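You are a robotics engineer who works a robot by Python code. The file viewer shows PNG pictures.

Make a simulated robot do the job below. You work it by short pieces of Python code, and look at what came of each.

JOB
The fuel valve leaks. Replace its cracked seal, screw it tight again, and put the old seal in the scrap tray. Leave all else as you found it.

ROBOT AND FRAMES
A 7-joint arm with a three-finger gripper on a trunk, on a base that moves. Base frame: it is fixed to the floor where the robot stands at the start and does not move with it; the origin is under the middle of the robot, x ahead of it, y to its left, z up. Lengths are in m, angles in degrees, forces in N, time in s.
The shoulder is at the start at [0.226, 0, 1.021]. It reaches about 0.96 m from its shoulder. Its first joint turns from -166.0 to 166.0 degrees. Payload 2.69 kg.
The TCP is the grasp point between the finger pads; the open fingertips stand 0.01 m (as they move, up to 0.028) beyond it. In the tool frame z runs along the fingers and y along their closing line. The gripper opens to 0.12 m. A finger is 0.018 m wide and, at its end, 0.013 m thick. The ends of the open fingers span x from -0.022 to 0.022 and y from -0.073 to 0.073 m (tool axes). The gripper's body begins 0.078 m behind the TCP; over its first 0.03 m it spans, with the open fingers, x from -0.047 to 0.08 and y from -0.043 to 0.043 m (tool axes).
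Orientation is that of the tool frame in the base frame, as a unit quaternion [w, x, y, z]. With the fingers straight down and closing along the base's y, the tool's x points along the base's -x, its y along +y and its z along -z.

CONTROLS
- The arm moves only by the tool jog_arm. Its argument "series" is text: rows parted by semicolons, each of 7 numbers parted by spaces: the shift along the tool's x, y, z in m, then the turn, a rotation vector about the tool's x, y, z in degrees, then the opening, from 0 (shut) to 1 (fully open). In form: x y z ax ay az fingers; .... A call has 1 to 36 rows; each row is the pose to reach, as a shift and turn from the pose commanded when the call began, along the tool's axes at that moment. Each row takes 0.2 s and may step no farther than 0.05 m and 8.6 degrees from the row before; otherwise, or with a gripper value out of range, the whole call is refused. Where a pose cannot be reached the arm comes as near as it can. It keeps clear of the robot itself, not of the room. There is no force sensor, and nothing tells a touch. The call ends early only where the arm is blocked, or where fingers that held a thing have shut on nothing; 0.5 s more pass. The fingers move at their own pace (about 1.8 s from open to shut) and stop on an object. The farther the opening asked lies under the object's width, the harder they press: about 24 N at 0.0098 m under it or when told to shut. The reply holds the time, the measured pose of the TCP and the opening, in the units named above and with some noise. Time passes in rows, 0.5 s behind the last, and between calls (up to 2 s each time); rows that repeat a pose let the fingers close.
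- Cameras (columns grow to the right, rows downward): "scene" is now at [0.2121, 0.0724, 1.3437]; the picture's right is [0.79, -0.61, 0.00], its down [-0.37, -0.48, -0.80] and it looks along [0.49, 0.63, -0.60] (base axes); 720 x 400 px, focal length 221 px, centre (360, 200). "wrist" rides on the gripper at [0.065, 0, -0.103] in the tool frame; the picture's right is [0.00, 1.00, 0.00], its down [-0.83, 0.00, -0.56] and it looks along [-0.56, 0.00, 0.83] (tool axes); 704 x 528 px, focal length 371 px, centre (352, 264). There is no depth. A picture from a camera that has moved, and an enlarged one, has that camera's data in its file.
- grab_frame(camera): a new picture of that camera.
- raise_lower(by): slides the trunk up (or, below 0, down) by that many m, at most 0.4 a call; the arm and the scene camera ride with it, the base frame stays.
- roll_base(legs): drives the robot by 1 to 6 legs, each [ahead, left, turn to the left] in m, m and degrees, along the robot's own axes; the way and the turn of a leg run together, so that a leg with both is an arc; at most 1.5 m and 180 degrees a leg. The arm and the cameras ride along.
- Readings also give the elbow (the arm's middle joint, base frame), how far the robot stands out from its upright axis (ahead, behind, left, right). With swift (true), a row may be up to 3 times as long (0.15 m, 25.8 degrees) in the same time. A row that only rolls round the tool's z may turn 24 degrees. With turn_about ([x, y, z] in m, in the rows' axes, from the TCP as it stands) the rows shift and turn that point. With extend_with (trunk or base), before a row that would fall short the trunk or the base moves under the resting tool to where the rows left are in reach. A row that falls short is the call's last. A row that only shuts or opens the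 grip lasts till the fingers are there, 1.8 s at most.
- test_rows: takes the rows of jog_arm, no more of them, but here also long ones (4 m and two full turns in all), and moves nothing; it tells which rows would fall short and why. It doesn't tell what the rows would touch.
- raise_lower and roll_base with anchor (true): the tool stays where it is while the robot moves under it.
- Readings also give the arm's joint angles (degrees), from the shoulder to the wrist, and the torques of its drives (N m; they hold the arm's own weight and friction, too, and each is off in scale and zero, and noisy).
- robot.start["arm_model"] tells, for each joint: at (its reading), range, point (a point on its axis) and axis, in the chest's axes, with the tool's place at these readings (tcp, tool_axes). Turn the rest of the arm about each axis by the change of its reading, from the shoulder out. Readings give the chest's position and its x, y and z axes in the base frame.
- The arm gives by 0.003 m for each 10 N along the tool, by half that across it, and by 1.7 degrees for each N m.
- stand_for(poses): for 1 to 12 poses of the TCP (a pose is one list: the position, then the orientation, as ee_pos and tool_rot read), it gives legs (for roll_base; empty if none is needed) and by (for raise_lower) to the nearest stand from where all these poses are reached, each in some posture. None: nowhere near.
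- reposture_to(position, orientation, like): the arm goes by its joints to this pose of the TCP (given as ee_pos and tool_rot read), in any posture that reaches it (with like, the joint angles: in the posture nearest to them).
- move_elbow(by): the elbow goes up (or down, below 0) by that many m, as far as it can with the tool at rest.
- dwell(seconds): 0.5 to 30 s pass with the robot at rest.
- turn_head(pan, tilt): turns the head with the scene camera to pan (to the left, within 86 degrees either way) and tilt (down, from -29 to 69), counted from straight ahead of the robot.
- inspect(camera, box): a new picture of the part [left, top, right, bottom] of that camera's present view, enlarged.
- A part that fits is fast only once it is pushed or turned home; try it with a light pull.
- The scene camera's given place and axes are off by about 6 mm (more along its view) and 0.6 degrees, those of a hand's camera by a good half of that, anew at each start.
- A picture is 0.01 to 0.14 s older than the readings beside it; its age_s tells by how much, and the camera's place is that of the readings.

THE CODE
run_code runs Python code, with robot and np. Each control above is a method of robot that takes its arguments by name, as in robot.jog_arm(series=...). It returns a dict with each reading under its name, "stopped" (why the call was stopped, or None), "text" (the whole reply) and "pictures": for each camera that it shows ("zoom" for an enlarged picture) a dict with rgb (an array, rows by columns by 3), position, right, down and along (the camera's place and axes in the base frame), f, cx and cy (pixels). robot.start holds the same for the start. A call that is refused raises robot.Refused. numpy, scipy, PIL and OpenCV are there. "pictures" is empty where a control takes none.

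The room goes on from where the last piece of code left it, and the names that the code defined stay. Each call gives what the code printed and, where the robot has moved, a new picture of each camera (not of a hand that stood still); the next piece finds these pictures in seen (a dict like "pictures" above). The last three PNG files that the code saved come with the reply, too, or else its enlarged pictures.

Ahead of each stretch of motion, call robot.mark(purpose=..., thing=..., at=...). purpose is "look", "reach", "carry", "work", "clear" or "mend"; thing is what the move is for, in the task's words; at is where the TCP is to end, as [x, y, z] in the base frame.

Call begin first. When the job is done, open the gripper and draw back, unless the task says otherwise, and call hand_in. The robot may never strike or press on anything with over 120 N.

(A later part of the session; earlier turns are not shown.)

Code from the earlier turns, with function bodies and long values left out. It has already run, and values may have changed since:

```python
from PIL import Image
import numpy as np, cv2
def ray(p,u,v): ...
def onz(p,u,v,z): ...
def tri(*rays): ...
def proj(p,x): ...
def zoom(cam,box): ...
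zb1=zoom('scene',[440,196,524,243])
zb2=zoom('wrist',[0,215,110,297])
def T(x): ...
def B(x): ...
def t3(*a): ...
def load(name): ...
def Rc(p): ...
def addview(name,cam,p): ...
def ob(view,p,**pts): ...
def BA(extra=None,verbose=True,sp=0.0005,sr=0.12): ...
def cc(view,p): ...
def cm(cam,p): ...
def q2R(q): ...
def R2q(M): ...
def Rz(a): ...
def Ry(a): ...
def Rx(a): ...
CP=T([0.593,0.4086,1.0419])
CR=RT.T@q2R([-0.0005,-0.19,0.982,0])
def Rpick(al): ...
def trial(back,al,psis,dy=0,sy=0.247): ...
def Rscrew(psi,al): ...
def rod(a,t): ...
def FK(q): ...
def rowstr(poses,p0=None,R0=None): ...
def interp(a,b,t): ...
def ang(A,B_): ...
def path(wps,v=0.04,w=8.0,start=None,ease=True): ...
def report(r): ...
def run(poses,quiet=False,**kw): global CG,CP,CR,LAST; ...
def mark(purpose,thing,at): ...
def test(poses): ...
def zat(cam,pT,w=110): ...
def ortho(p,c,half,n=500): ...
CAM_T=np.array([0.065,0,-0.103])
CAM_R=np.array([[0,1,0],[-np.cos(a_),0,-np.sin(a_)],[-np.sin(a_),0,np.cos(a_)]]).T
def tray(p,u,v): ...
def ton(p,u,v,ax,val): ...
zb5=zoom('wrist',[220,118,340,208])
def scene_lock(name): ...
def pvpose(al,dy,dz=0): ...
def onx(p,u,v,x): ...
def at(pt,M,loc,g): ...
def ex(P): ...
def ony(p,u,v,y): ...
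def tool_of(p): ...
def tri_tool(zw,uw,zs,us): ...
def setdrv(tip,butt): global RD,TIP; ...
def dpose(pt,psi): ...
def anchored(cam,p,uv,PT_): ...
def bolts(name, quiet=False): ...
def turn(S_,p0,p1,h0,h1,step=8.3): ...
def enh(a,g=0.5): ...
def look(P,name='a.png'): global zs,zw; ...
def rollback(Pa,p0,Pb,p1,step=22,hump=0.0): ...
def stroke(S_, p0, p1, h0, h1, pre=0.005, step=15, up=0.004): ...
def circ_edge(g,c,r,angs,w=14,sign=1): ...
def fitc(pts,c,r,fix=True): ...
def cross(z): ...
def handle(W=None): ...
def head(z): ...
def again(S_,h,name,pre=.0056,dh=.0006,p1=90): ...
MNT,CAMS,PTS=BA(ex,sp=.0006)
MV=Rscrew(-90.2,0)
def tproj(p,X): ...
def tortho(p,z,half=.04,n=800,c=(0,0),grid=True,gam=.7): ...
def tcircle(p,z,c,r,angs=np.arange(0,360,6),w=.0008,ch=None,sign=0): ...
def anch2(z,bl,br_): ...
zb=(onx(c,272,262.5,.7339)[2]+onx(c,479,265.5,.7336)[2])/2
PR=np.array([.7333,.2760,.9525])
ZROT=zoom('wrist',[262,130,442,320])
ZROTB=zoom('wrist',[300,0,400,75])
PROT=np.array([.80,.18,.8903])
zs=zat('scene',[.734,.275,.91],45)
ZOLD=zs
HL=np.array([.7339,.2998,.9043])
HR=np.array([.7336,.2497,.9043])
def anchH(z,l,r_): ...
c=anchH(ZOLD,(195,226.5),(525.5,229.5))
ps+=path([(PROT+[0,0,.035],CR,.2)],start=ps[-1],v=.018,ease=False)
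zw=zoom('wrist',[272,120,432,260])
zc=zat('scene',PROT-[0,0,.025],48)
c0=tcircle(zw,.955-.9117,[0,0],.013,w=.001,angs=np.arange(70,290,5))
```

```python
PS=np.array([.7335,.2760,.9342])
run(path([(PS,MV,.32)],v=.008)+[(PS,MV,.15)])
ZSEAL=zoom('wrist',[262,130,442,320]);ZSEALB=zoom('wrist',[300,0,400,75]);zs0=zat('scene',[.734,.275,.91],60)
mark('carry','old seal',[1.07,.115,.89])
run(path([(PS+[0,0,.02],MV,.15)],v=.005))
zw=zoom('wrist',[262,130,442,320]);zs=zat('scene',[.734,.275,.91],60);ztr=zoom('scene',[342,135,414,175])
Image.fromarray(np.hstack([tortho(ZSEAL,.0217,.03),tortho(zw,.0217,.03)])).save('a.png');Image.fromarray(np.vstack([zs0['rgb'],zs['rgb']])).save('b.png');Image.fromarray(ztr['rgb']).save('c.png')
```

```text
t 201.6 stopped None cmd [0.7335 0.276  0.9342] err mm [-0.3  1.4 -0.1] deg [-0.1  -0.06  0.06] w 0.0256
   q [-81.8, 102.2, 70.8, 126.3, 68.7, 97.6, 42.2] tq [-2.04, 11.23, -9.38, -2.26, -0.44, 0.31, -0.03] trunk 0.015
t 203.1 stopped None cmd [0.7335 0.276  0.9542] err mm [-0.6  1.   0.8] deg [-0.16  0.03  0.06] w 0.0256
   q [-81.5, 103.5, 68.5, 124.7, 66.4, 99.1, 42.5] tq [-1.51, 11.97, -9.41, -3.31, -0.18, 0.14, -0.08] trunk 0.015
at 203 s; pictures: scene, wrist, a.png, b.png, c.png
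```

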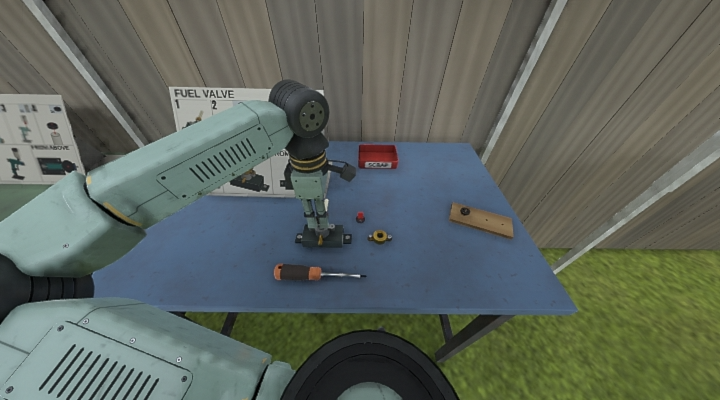

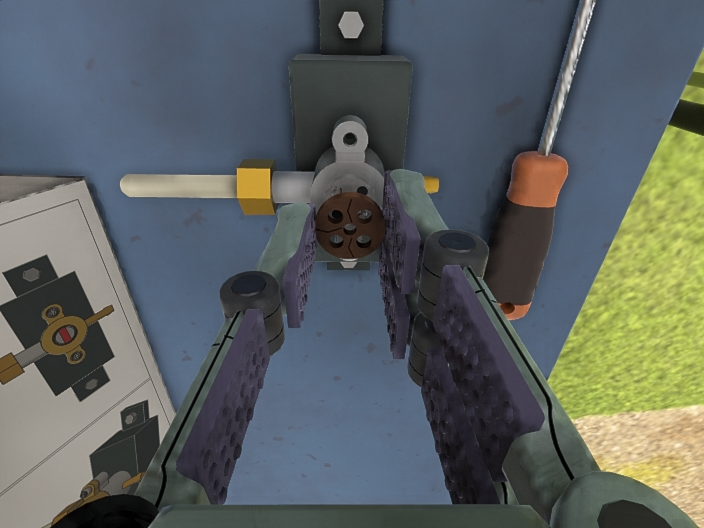

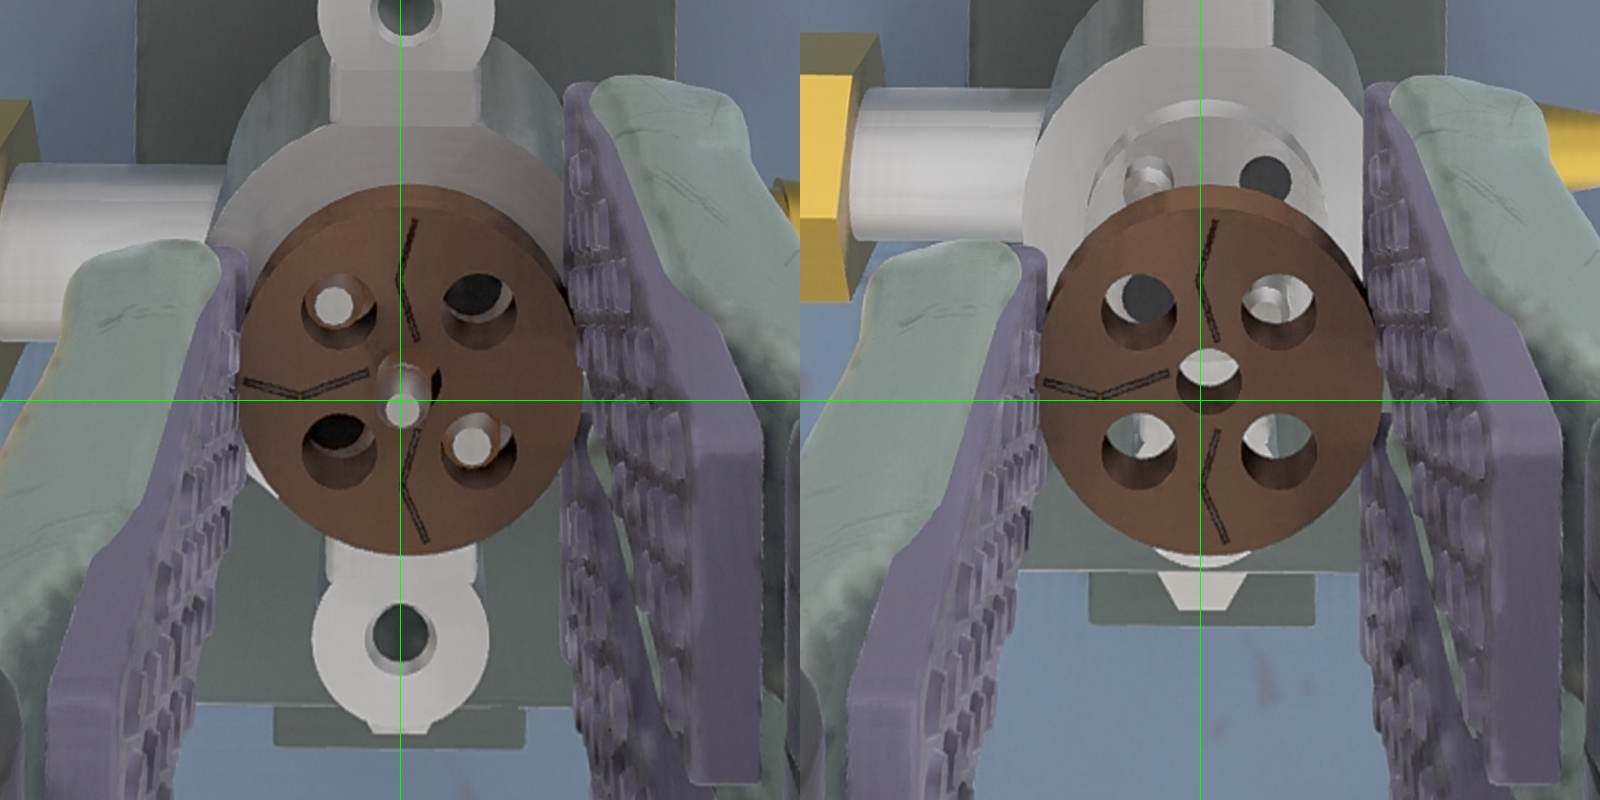

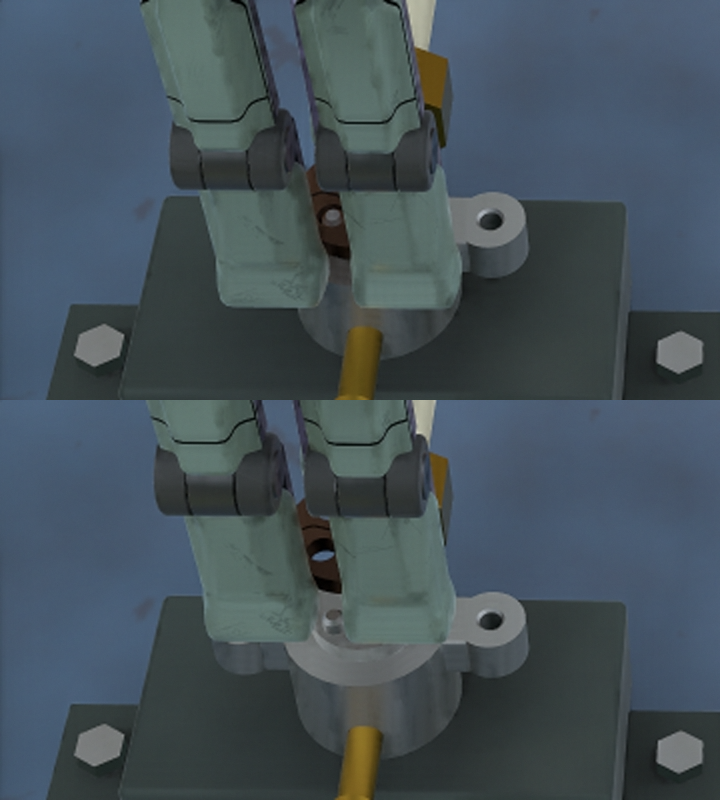

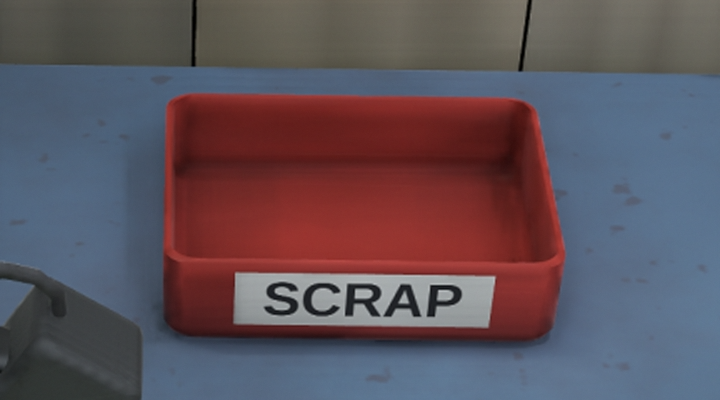

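```python
c=cm('scene',ztr)
f=T(onz(c,360,338,.850));rim=onx(c,360,261,f[0]);print(f,rim)
for u,v in [(166,250),(565,255),(355,96),(167,105),(535,108)]: print(T(onz(c,u,v,rim[2])))
bk=T(onz(c,355,96,rim[2]));print('floor',onx(c,350,163,bk[0]-.003))
MT=Rscrew(0,15);FT=np.array([0,0,.028])
TR=np.array([(f[0]+bk[0])/2-.002,.113,0])
wp=[([.76,.25,.975],Rscrew(-82,0),.15),at([.95,.15,.955],Rscrew(-28,10),FT,.15),at(TR+[-.015,0,.945],MT,FT,.15),at(TR+[-.004,0,.91],MT,FT,.15),at(TR+[0,0,.864],MT,FT,.15)]
ps=path(wp[:4],v=.035,w=8)+path(wp[4:],start=wp[3],v=.012);test(ps)
# new seal: hole directions
for view,z,hs in [('S1',zb1,[(199,113),(231,114.5),(240,138.5),(208,136.5)]),('W1',zb2,[(136,271),(217,274),(249,339),(170,336)]),('W5',zb5,[(263,273),(313,274),(303,304),(253,302)])]:
    P=np.array([T(onz(cc(view,z),u,v,.8738)) for u,v in hs]);m=P.mean(0);print(m,np.degrees(np.arctan2(P[:,1]-m[1],P[:,0]-m[0]))%90,np.linalg.norm(P-m,axis=1))
```

```text
[1.0373 0.1172 0.85  ] [1.0373 0.1195 0.8832]
[1.0425 0.187  0.8832]
[1.0423 0.0476 0.8832]
[1.1452 0.1156 0.8832]
[1.1371 0.1873 0.8832]
[1.1381 0.0476 0.8832]
floor [1.1422 0.1158 0.8554]
every row is in reach
[ 0.8163 -0.1146  0.8738] [41.8288 42.2261 40.7236 42.1446] [0.0074 0.0074 0.0074 0.0073]
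[ 0.8159 -0.1145  0.8738] [42.6373 42.5275 42.3649 42.6703] [0.0074 0.0075 0.0074 0.0074]
[ 0.8162 -0.1144  0.8738] [42.7502 43.1442 41.5329 42.4484] [0.0073 0.0075 0.0074 0.0073]
at 203 s; pictures: scene, wrist
```

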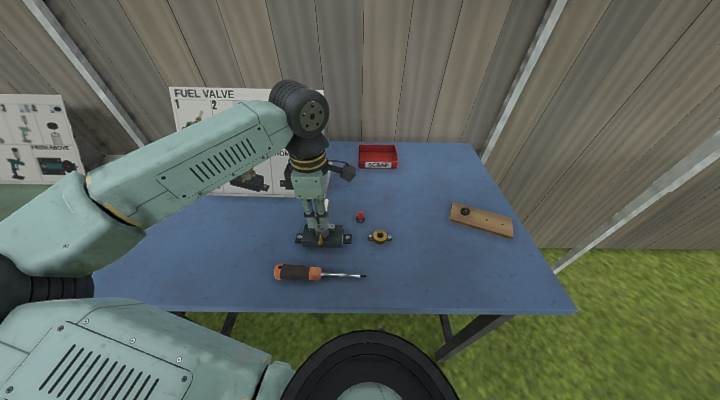

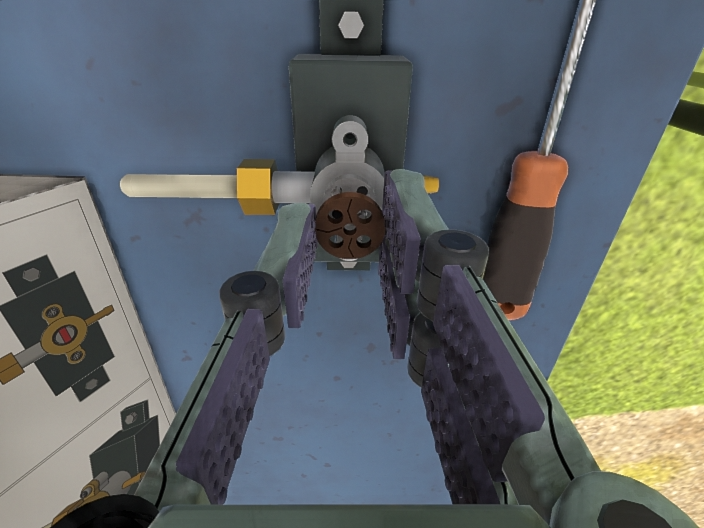

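```python
mark('carry','old seal',ps[-1][0]);run(ps)
zw=zoom('wrist',[202,80,502,340]);zs=zat('scene',[.734,.275,.91],45);ZEMPTY=zs
```

```text
t 207.8 stopped None cmd [1.082 0.113 0.891] err mm [-1.   0.2  0.4] deg [-0.1  -0.08 -0.04] w 0.025
   q [-27.1, 103.1, 94.4, 65.4, 85.6, 79.7, -38.5] tq [-1.47, 20.68, -10.04, -2.39, 0.06, -0.19, -0.01] trunk 0.015
at 208 s; pictures: scene, wrist, 427_zoom.png, 429_zoom.png
```

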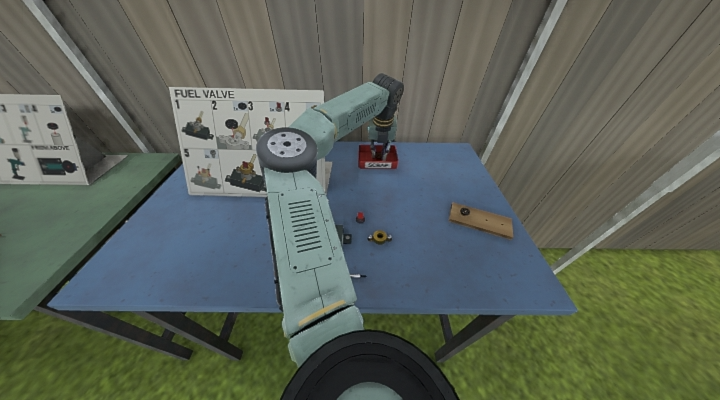

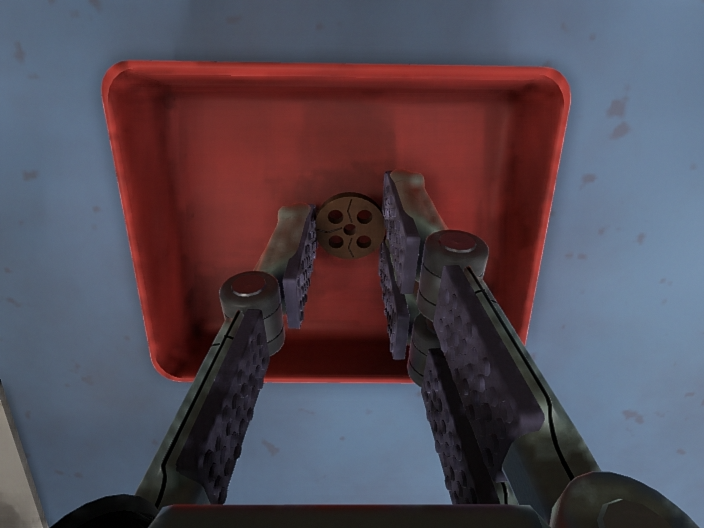

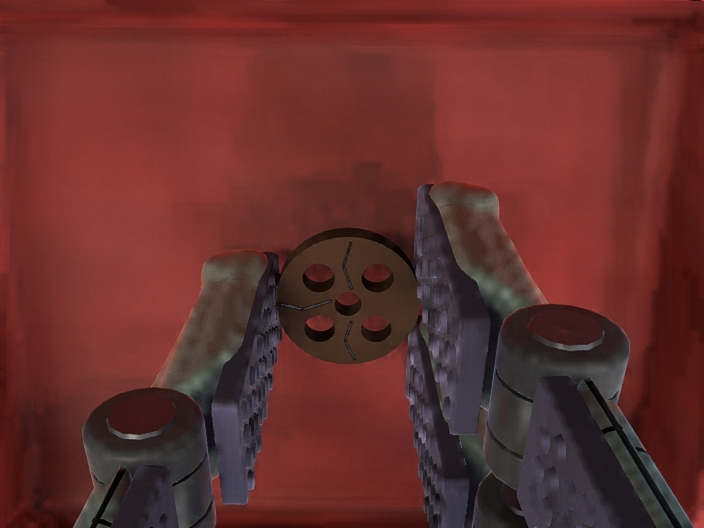

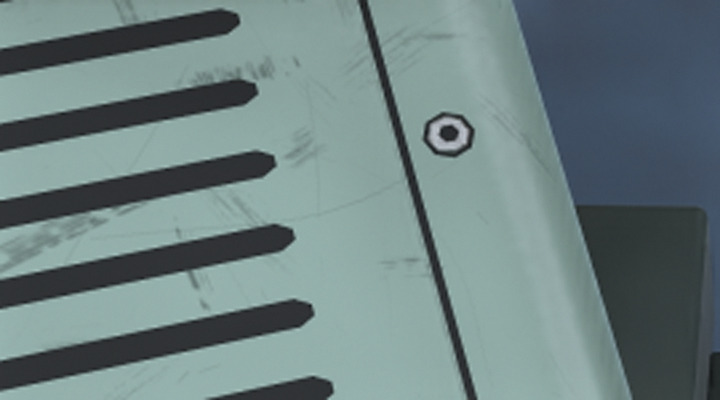

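```python
mark('clear','old seal',CP+[-.015,0,.07])
ps=[(CP+[0,0,-.001],CR,.15),(CP+[0,0,-.001],CR,.32)];ps+=path([(CP+[-.012,0,.065],CR,.32)],start=ps[-1],v=.025,ease=False);run(ps,quiet=True)
Image.fromarray(robot.grab_frame(camera='wrist')['pictures']['wrist']['rgb']).save('b.png')
NS=np.array([.816,-.1145,.8738]);MN=Rscrew(-92.6,0)
mark('reach','new seal',NS+[0,0,.0217])
run(path([([1.0,.07,.975],Rscrew(-22,11),.32),(NS+[.006,.005,.075],MN,.32),(NS+[0,0,.0433],MN,.32)],v=.04))
zw=zoom('wrist',[272,120,432,260]);c0=tcircle(zw,.0433,[0,0],.013,w=.003,angs=np.arange(70,290,5),sign=1);print(c0*1e3)
Image.fromarray(tortho(zw,.0433,.025,1000,gam=.5)).save('a.png')
zs=zat('scene',[.734,.275,.91],45);ZEMPTY=zs;zc=zat('scene',NS,60);Image.fromarray(np.vstack([zs['rgb'],zc['rgb']])).save('c.png')
```

```text
t 212.6 stopped None cmd [ 0.816  -0.1145  0.9171] err mm [ 0.7  0.1 -0.3] deg [-0.03 -0.16  0.08] w 0.0387
   q [-15.4, 105.5, 84.9, 96.0, 74.1, 93.3, 10.8] tq [-1.66, 16.12, -11.09, -2.64, -0.1, 0.03, -0.07] trunk 0.015
[-0.4807  1.526  13.0933  0.0102]
at 213 s; pictures: scene, wrist, b.png, a.png, c.png
```

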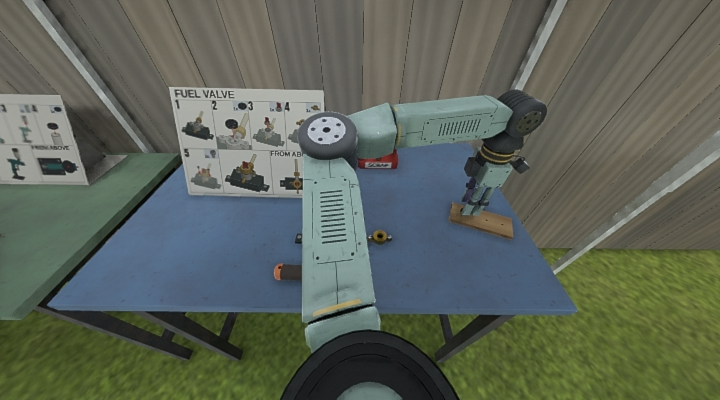

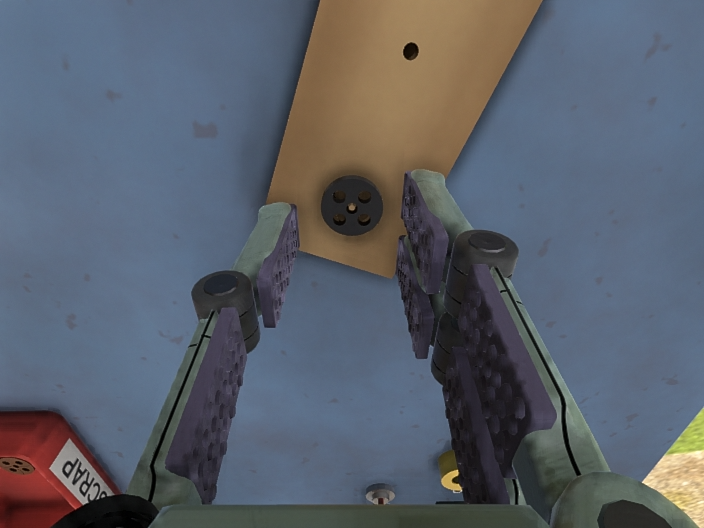

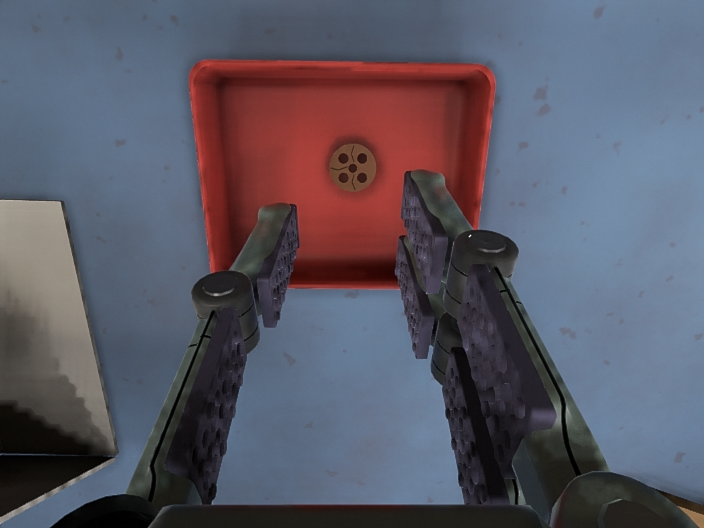

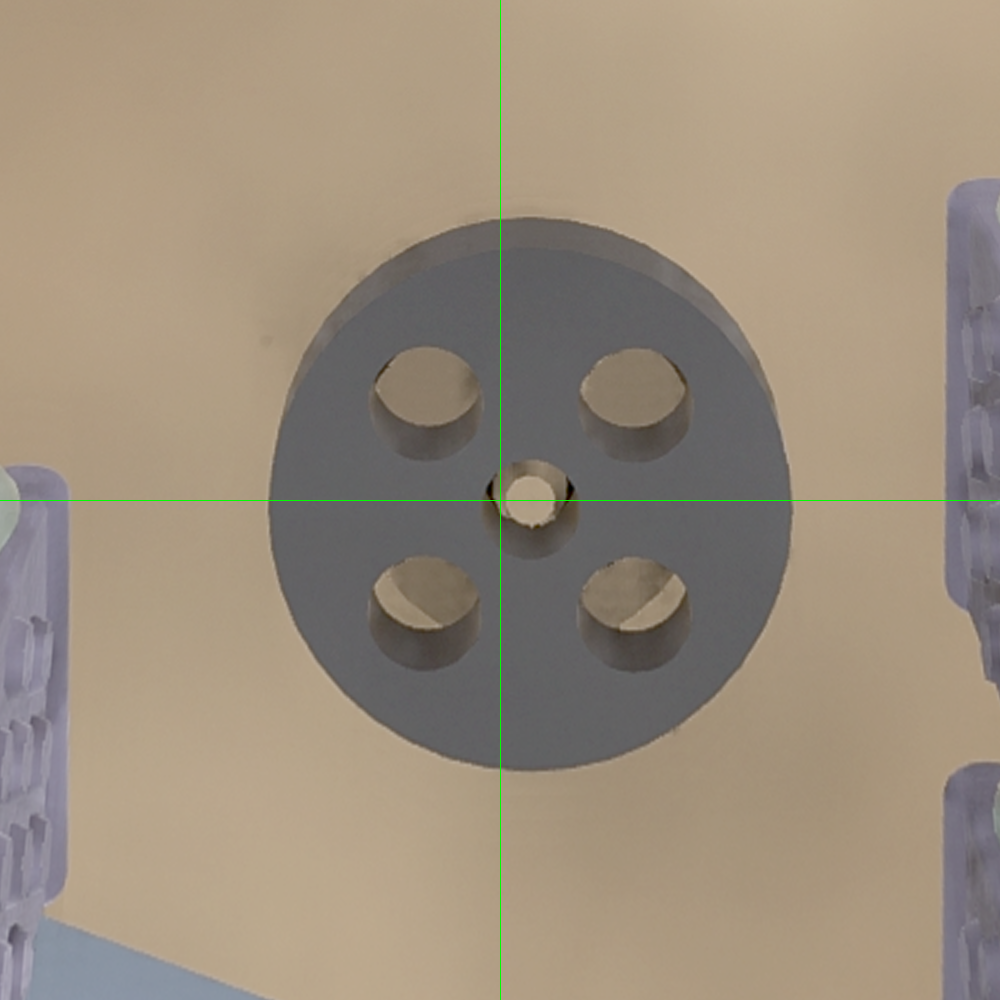

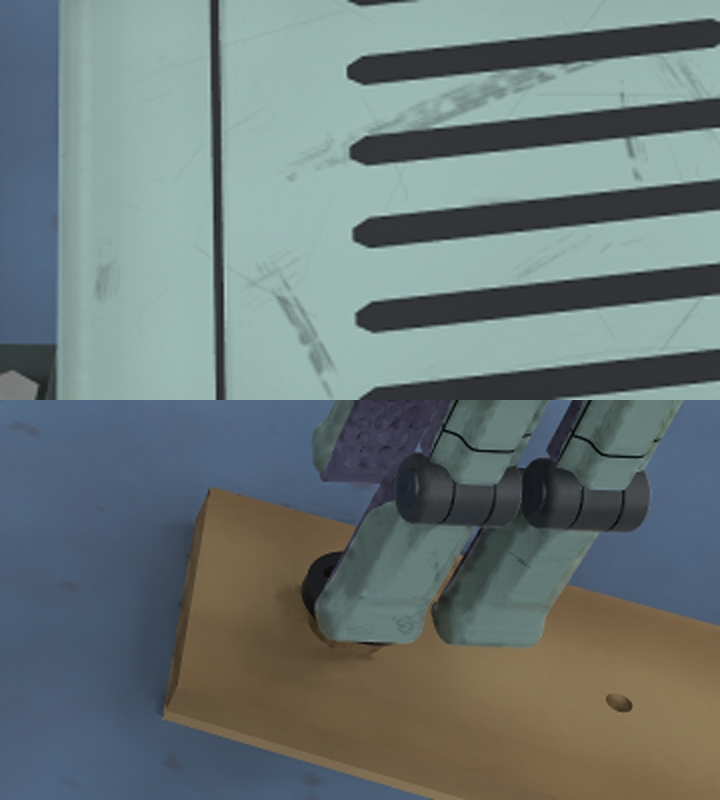

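```python
P=CP+CR@np.array([-.0006,.0009,.0217])
run(path([(P,MN,.32)],v=.008))
zw=zoom('wrist',[262,130,442,320]);c0=tcircle(zw,.0217,[0,0],.013,w=.002,angs=np.arange(70,290,5),sign=1);print(c0*1e3)
print('old in hand',tcircle(ZSEAL,.0217,[.0014,.0007],.013,w=.0006,angs=np.arange(120,240,4),sign=1)*1e3)
if abs(c0[0])<.0012 and abs(c0[1]-.0006)<.0008:
    run([(P,MN,.15)])
    mark('carry','new seal',PS)
    run(path([(P+[0,0,.016],MN,.15)],v=.005))
    zw=zoom('wrist',[262,130,442,320])
Image.fromarray(tortho(zw,.0217,.03,gam=.5)).save('a.png')
```

```text
t 213.9 stopped None cmd [ 0.8151 -0.1139  0.8954] err mm [ 0.5 -0.8 -0.6] deg [ 0.06 -0.1   0.24] w 0.0387
   q [-15.7, 104.1, 86.5, 97.3, 75.7, 91.6, 10.2] tq [-1.79, 15.6, -11.12, -1.92, -0.04, -0.03, -0.06] trunk 0.015
[ 0.3383  0.8479 13.0797  0.0116]
old in hand [ 1.3796  0.6991 13.0776  0.0128]
t 214.7 stopped None cmd [ 0.8151 -0.1139  0.8954] err mm [ 0.4 -0.9 -0.7] deg [ 0.06 -0.1   0.24] w 0.0253
   q [-15.7, 104.1, 86.5, 97.3, 75.7, 91.6, 10.2] tq [-1.82, 15.88, -11.08, -2.22, -0.13, 0.08, -0.02] trunk 0.015
t 216.0 stopped None cmd [ 0.8151 -0.1139  0.9114] err mm [1.5 0.3 0.9] deg [ 0.06 -0.1   0.24] w 0.0253
   q [-15.5, 105.2, 85.3, 96.4, 74.4, 92.8, 10.6] tq [-1.48, 16.2, -11.04, -2.58, -0.18, 0.13, -0.02] trunk 0.015
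at 216 s; pictures: scene, wrist, a.png
```

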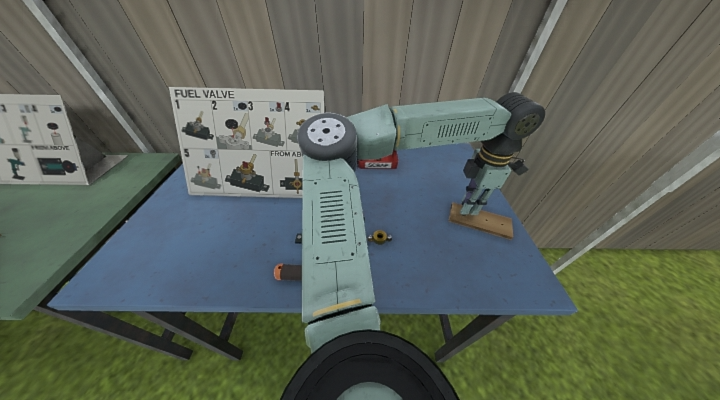

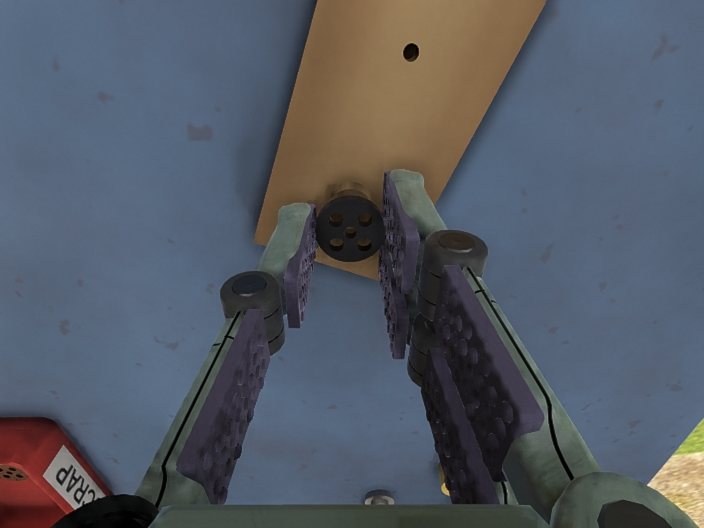

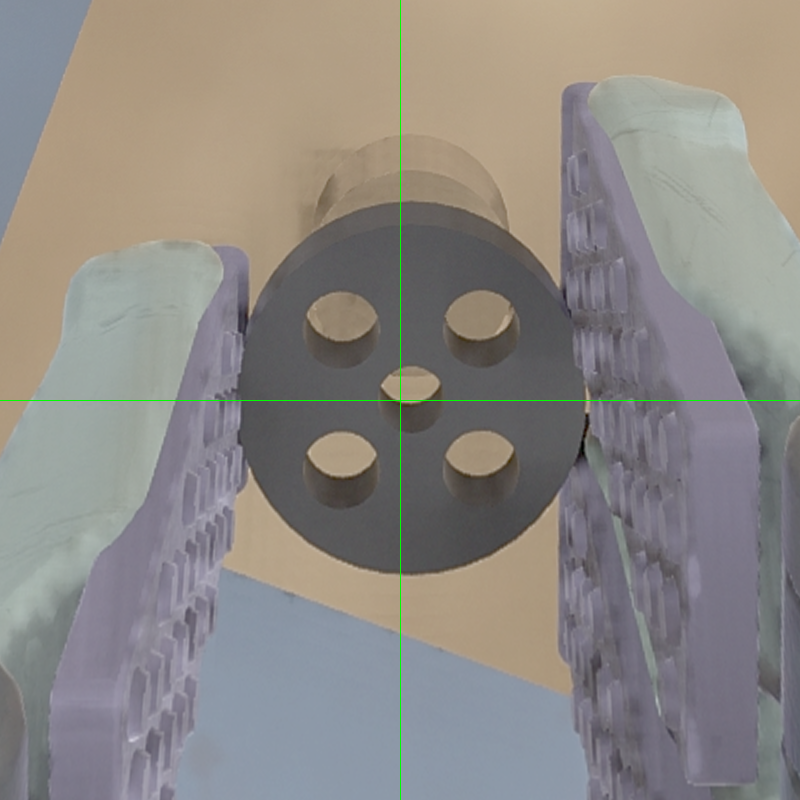

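```python
SEAL_T=tcircle(zw,.0217,[.0001,.0008],.013,w=.0006,angs=np.arange(120,240,4),sign=1);print(SEAL_T*1e3)
def boltpx(zb):
    g=cv2.GaussianBlur(zb['rgb'].astype('f4').mean(2),(0,0),2);m=(g>(np.percentile(g,99)+np.percentile(g,30))/2+12).astype('u1')
    n,lab,st,ce=cv2.connectedComponentsWithStats(m);k=[i for i in range(1,n) if st[i,4]>8000 and st[i,2]<280 and st[i,3]<280]
    i=min(k,key=lambda i:abs(ce[i][0]-352));return ce[i]+.5
def valve_t(z,zb,tz,M=None):
    M=CR if M is None else M
    h=tcircle(z,tz-.9043,[.0255,0],.007,w=.002,angs=np.r_[np.arange(70,125,3),np.arange(235,290,3)],sign=-1)
    h=tcircle(z,tz-.9043,[.0255,h[1]],.0023,w=.0017,angs=np.arange(0,360,10),sign=1)
    h=tcircle(z,tz-.9043,h[:2],.007,w=.0007,angs=np.arange(-115,116,4),sign=-1)
    o=CAM_T+CAM_R@MNT['wrist'][:3];d1=np.array([h[0],h[1],tz-.9043])-o;d1/=np.linalg.norm(d1);d2=tray(zb,*boltpx(zb))[1]
    C=(HL+HR)/2;x,e=tri((o+M.T@(C-HR),d1),(o+M.T@(C-T(PTS['boltR'])),d2))
    x[1]=h[1]+(M.T@(C-HR))[1]
    return np.round(np.r_[x*1e3,(h[0]+(M.T@(C-HR))[0])*1e3,h[2:]*1e3],2)
print('old seated',valve_t(ZSEAL,ZSEALB,.9342,MV),'rotor',valve_t(ZROT,ZROTB,.9525,MV))
H=np.array([.7337,.2752,.9342+.0115])
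run(path([([.805,-.07,.955],MN,.15),([.745,.2,.972],MV,.15),(H+[0,-.003,.015],MV,.15),(H,MV,.15)],v=.035))
def vlook():
    global zw,zb
    zw=zoom('wrist',[252,100,452,310]);zb=zoom('wrist',[300,0,400,75]);v=valve_t(zw,zb,CP[2]);print('valve in tool',v);return v
v=vlook()
Image.fromarray(np.hstack([tortho(zw,.0217,.035,gam=.6),tortho(zw,CP[2]-.9043,.035,gam=.6)])).save('a.png')
```

```text
[-0.0697  0.7455 13.063   0.0144]
old seated [ 1.94  0.4  28.78  1.59  7.1   0.01] rotor [ 1.01 -0.29 43.28 -0.41  7.06  0.14]
t 219.3 stopped None cmd [0.7337 0.2752 0.9457] err mm [-1.  -0.4  0.9] deg [0.1  0.06 0.06] w 0.0253
   q [-82.1, 104.8, 70.3, 125.5, 66.4, 96.9, 42.9] tq [-1.62, 11.33, -9.79, -3.48, -0.1, 0.12, -0.08] trunk 0.015
valve in tool [ 0.71 -0.58 39.48  0.14  7.12  0.01]
at 219 s; pictures: scene, wrist, a.png
```

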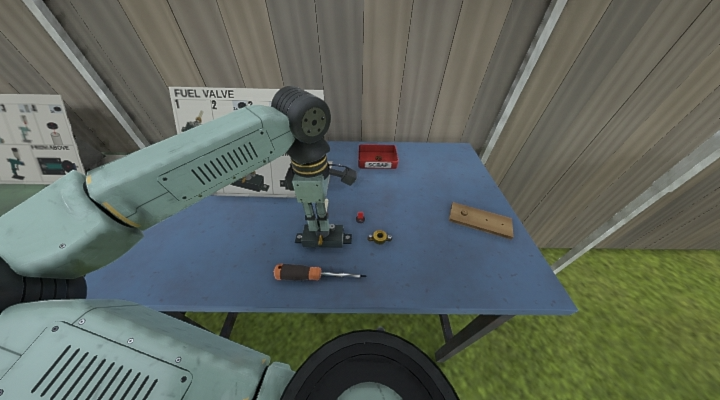

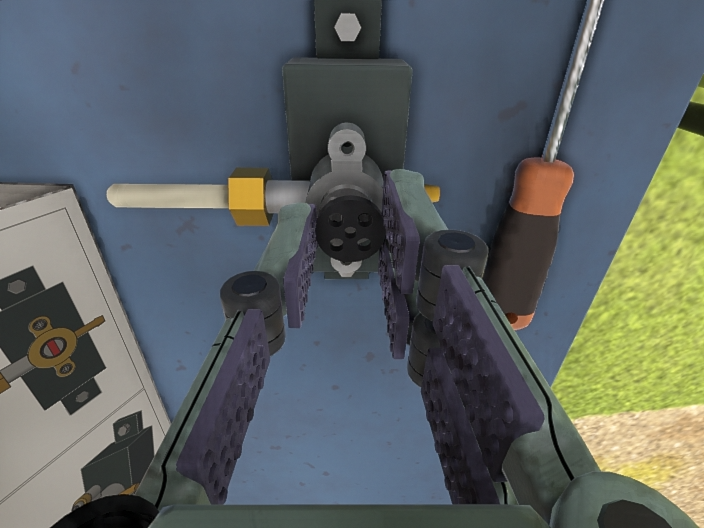

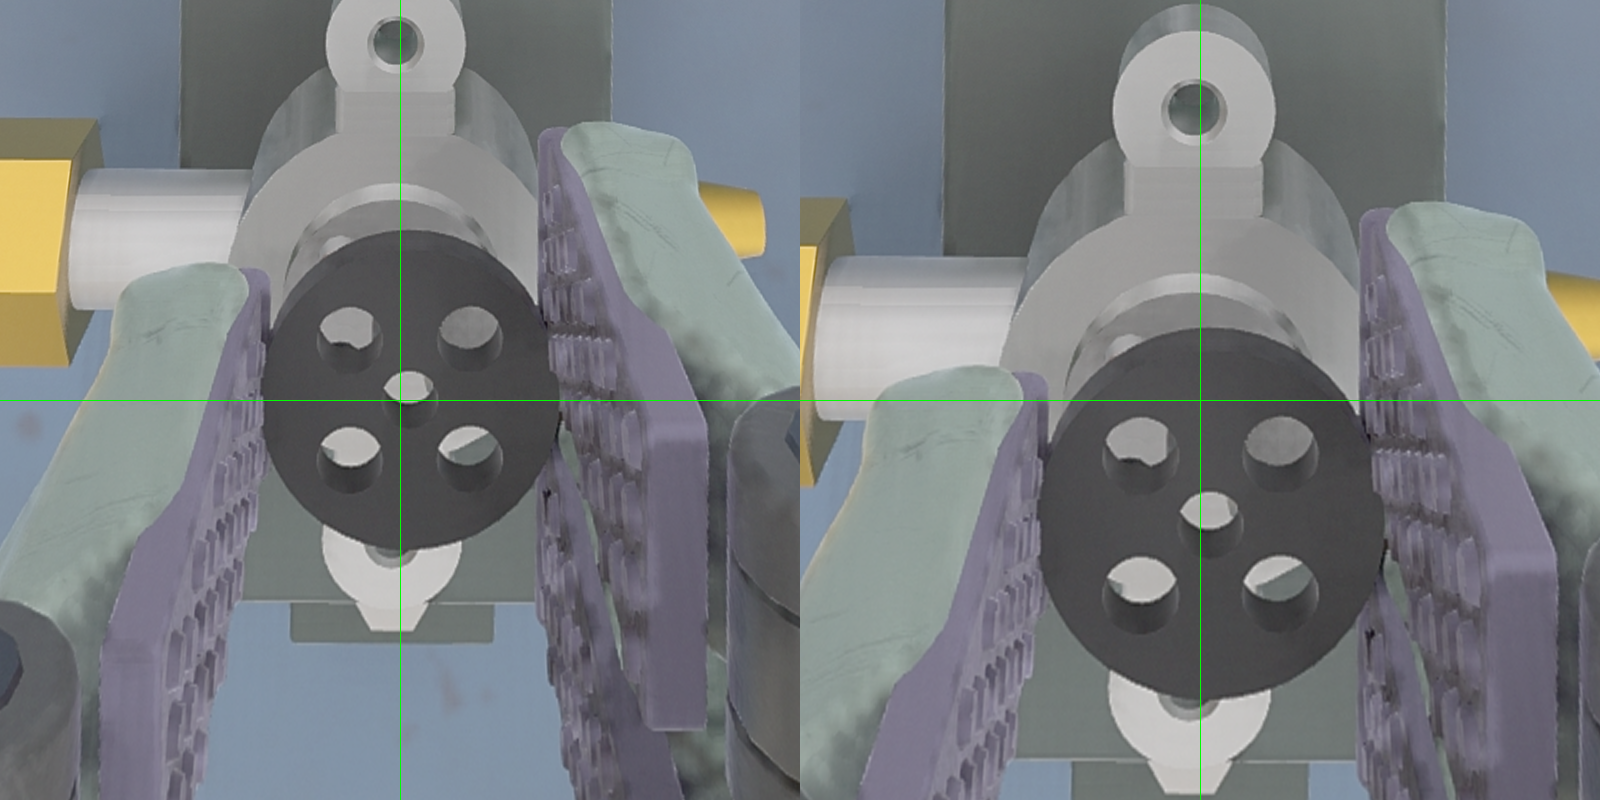

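```python
TG=np.array([.49,.75])
P=CP+CR@np.r_[(v[:2]-TG)/1e3,.002]
run([(P,MV,.15)]);v=vlook()
if np.abs(v[:2]-TG).max()<.6:
    P=CP+CR@np.r_[(v[:2]-TG)/1e3,0]
    run([(P+[0,0,-h],MV,.15) for h in(.0015,.003,.0045)]);v=vlook()
print(tcircle(zw,.0217,[.0001,.0008],.013,w=.0006,angs=np.arange(120,240,4),sign=1)*1e3)
Image.fromarray(np.hstack([tortho(zw,.0217,.025,gam=.6),tortho(zw,CP[2]-.9043,.035,gam=.6)])).save('a.png')
```

```text
t 219.7 stopped None cmd [0.735  0.275  0.9437] err mm [-0.5 -0.6  0.1] deg [0.1  0.06 0.06] w 0.0253
   q [-81.8, 104.7, 70.7, 125.3, 66.7, 96.7, 42.9] tq [-1.62, 11.11, -9.47, -3.43, -0.03, 0.02, -0.02] trunk 0.015
valve in tool [ 0.75  1.42 37.7   0.23  7.1   0.01]
[ 0.0763  0.7523 13.1965  0.0191]
at 220 s; pictures: scene, wrist, a.png
```

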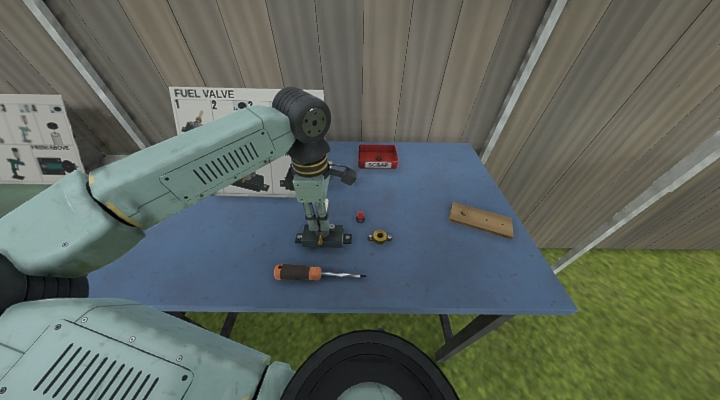

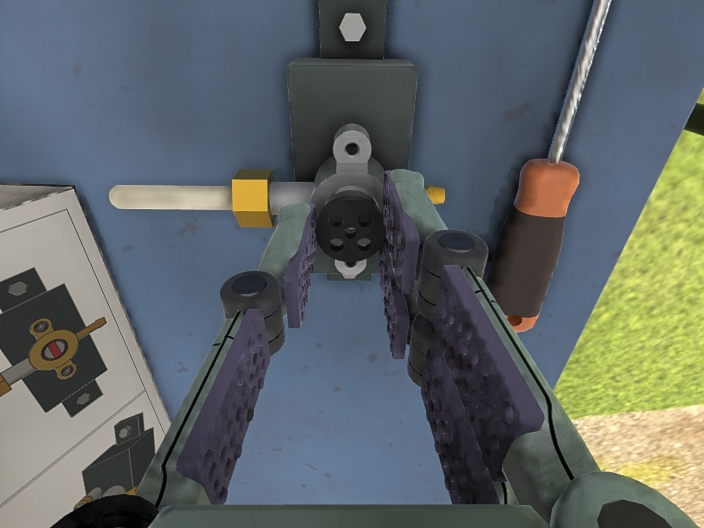

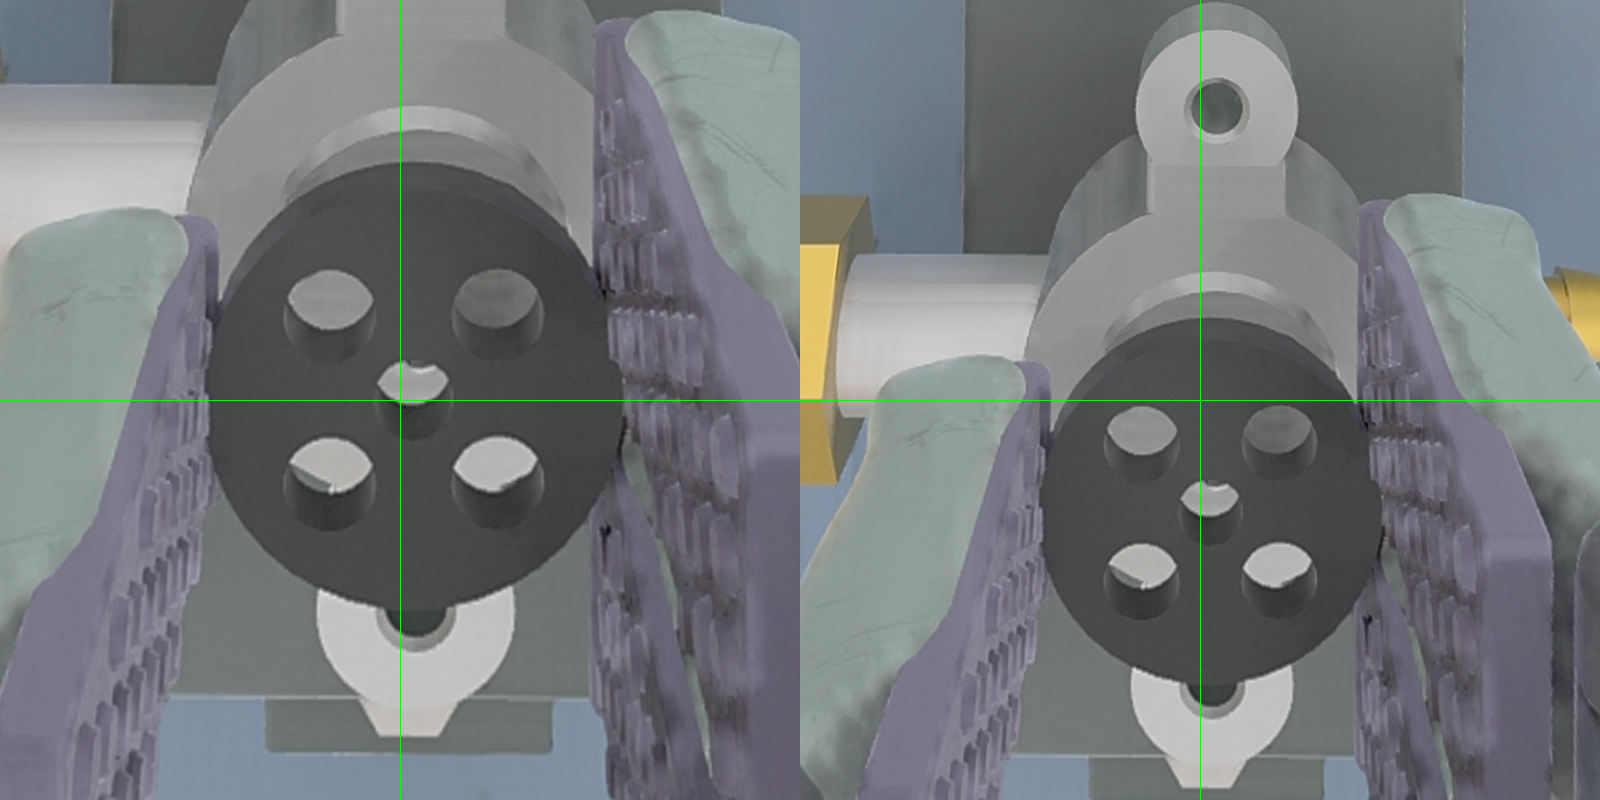

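```python
P=CP+CR@np.array([.0002,.0005,0])
run([(P+[0,0,-h],MV,.15) for h in(.0005,.0015,.003,.0045)]);v=vlook()
Image.fromarray(np.hstack([tortho(zw,.0217,.025,gam=.6),tortho(zw,CP[2]-.9043,.035,gam=.6)])).save('a.png')
```

```text
t 220.8 stopped None cmd [0.7345 0.2748 0.9392] err mm [-1.3 -1.2  0.6] deg [0.03 0.16 0.06] w 0.0253
   q [-81.8, 104.5, 71.2, 125.6, 67.2, 96.5, 42.6] tq [-0.93, 11.78, -9.22, -3.01, -0.23, -0.26, -0.05] trunk 0.015
valve in tool [ 0.5   1.28 33.4   0.03  7.08  0.01]
at 221 s; pictures: scene, wrist, a.png
```

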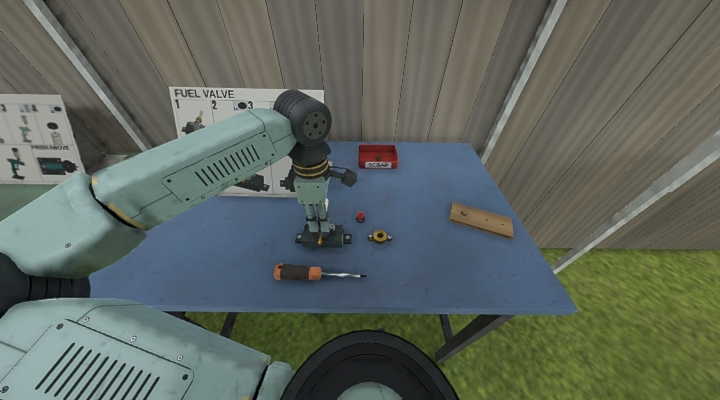

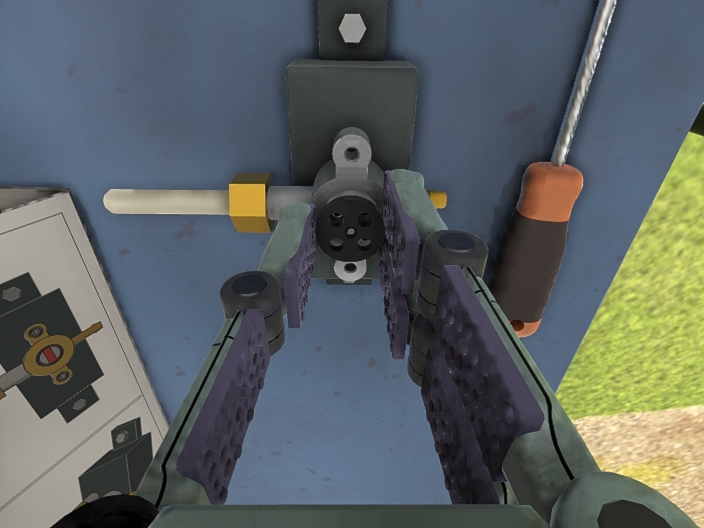

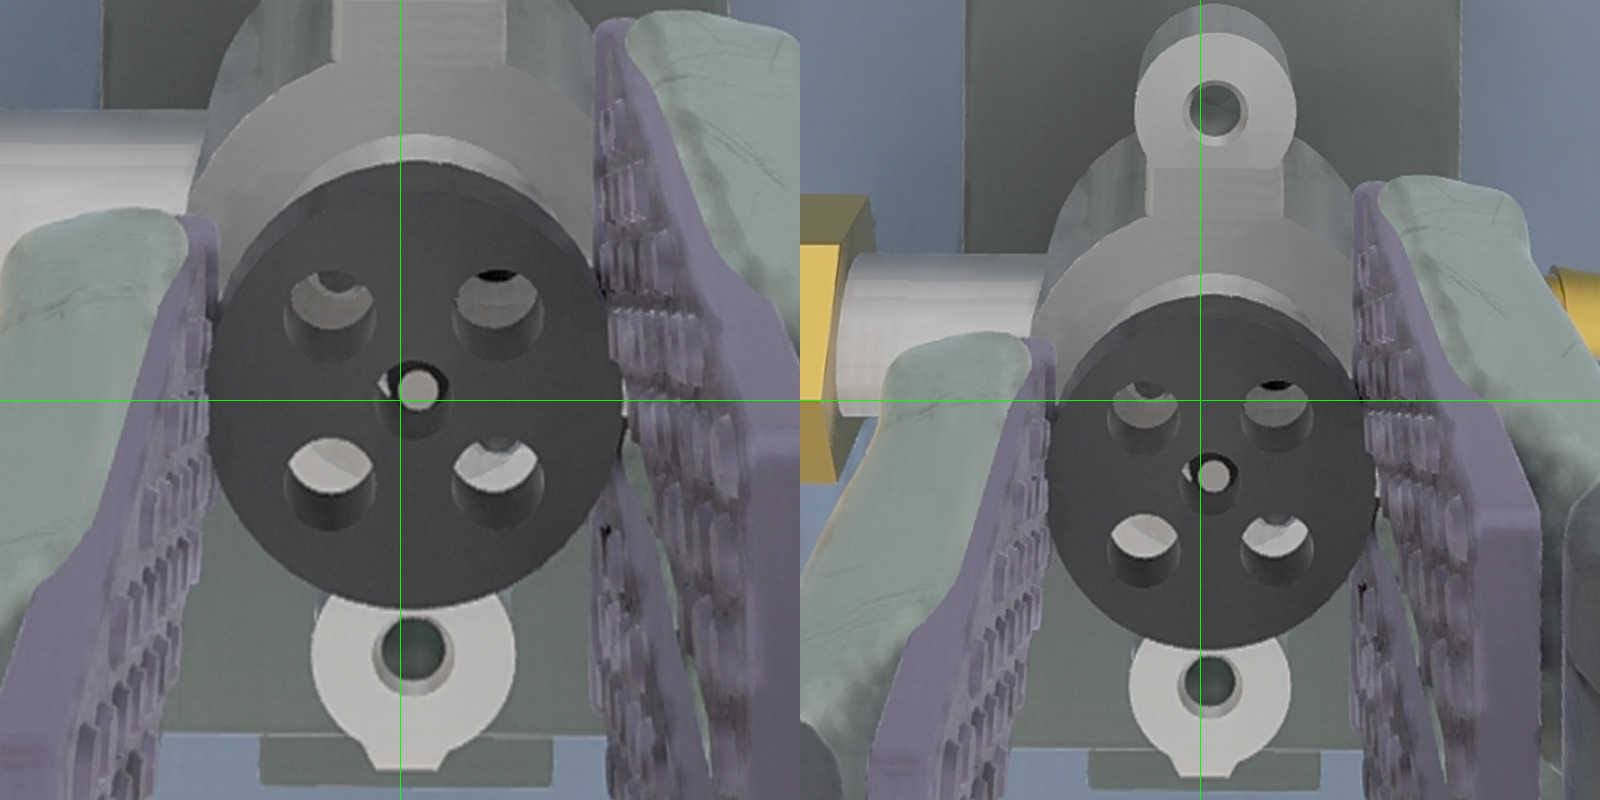

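```python
P=CP+CR@np.array([0,.0004,0]);mark('work','new seal',P-[0,0,.0056])
run([(P+[0,0,-h],MV,.15) for h in(.0012,.0026,.004,.0056)]);v=vlook()
Image.fromarray(np.hstack([tortho(zw,.0217,.025,gam=.6),tortho(ZSEAL,.0217,.025,c=(.00145,0),gam=.6)])).save('a.png')
```

```text
t 221.8 stopped None cmd [0.7341 0.2748 0.9336] err mm [-0.1  0.2 -0.3] deg [0.19 0.13 0.06] w 0.0253
   q [-81.8, 104.1, 71.8, 126.1, 67.9, 96.0, 42.5] tq [-0.6, 10.57, -9.03, -2.63, -0.42, -0.37, -0.07] trunk 0.015
valve in tool [ 0.42  1.03 27.75 -0.09  7.08  0.01]
at 222 s; pictures: scene, wrist, a.png
```

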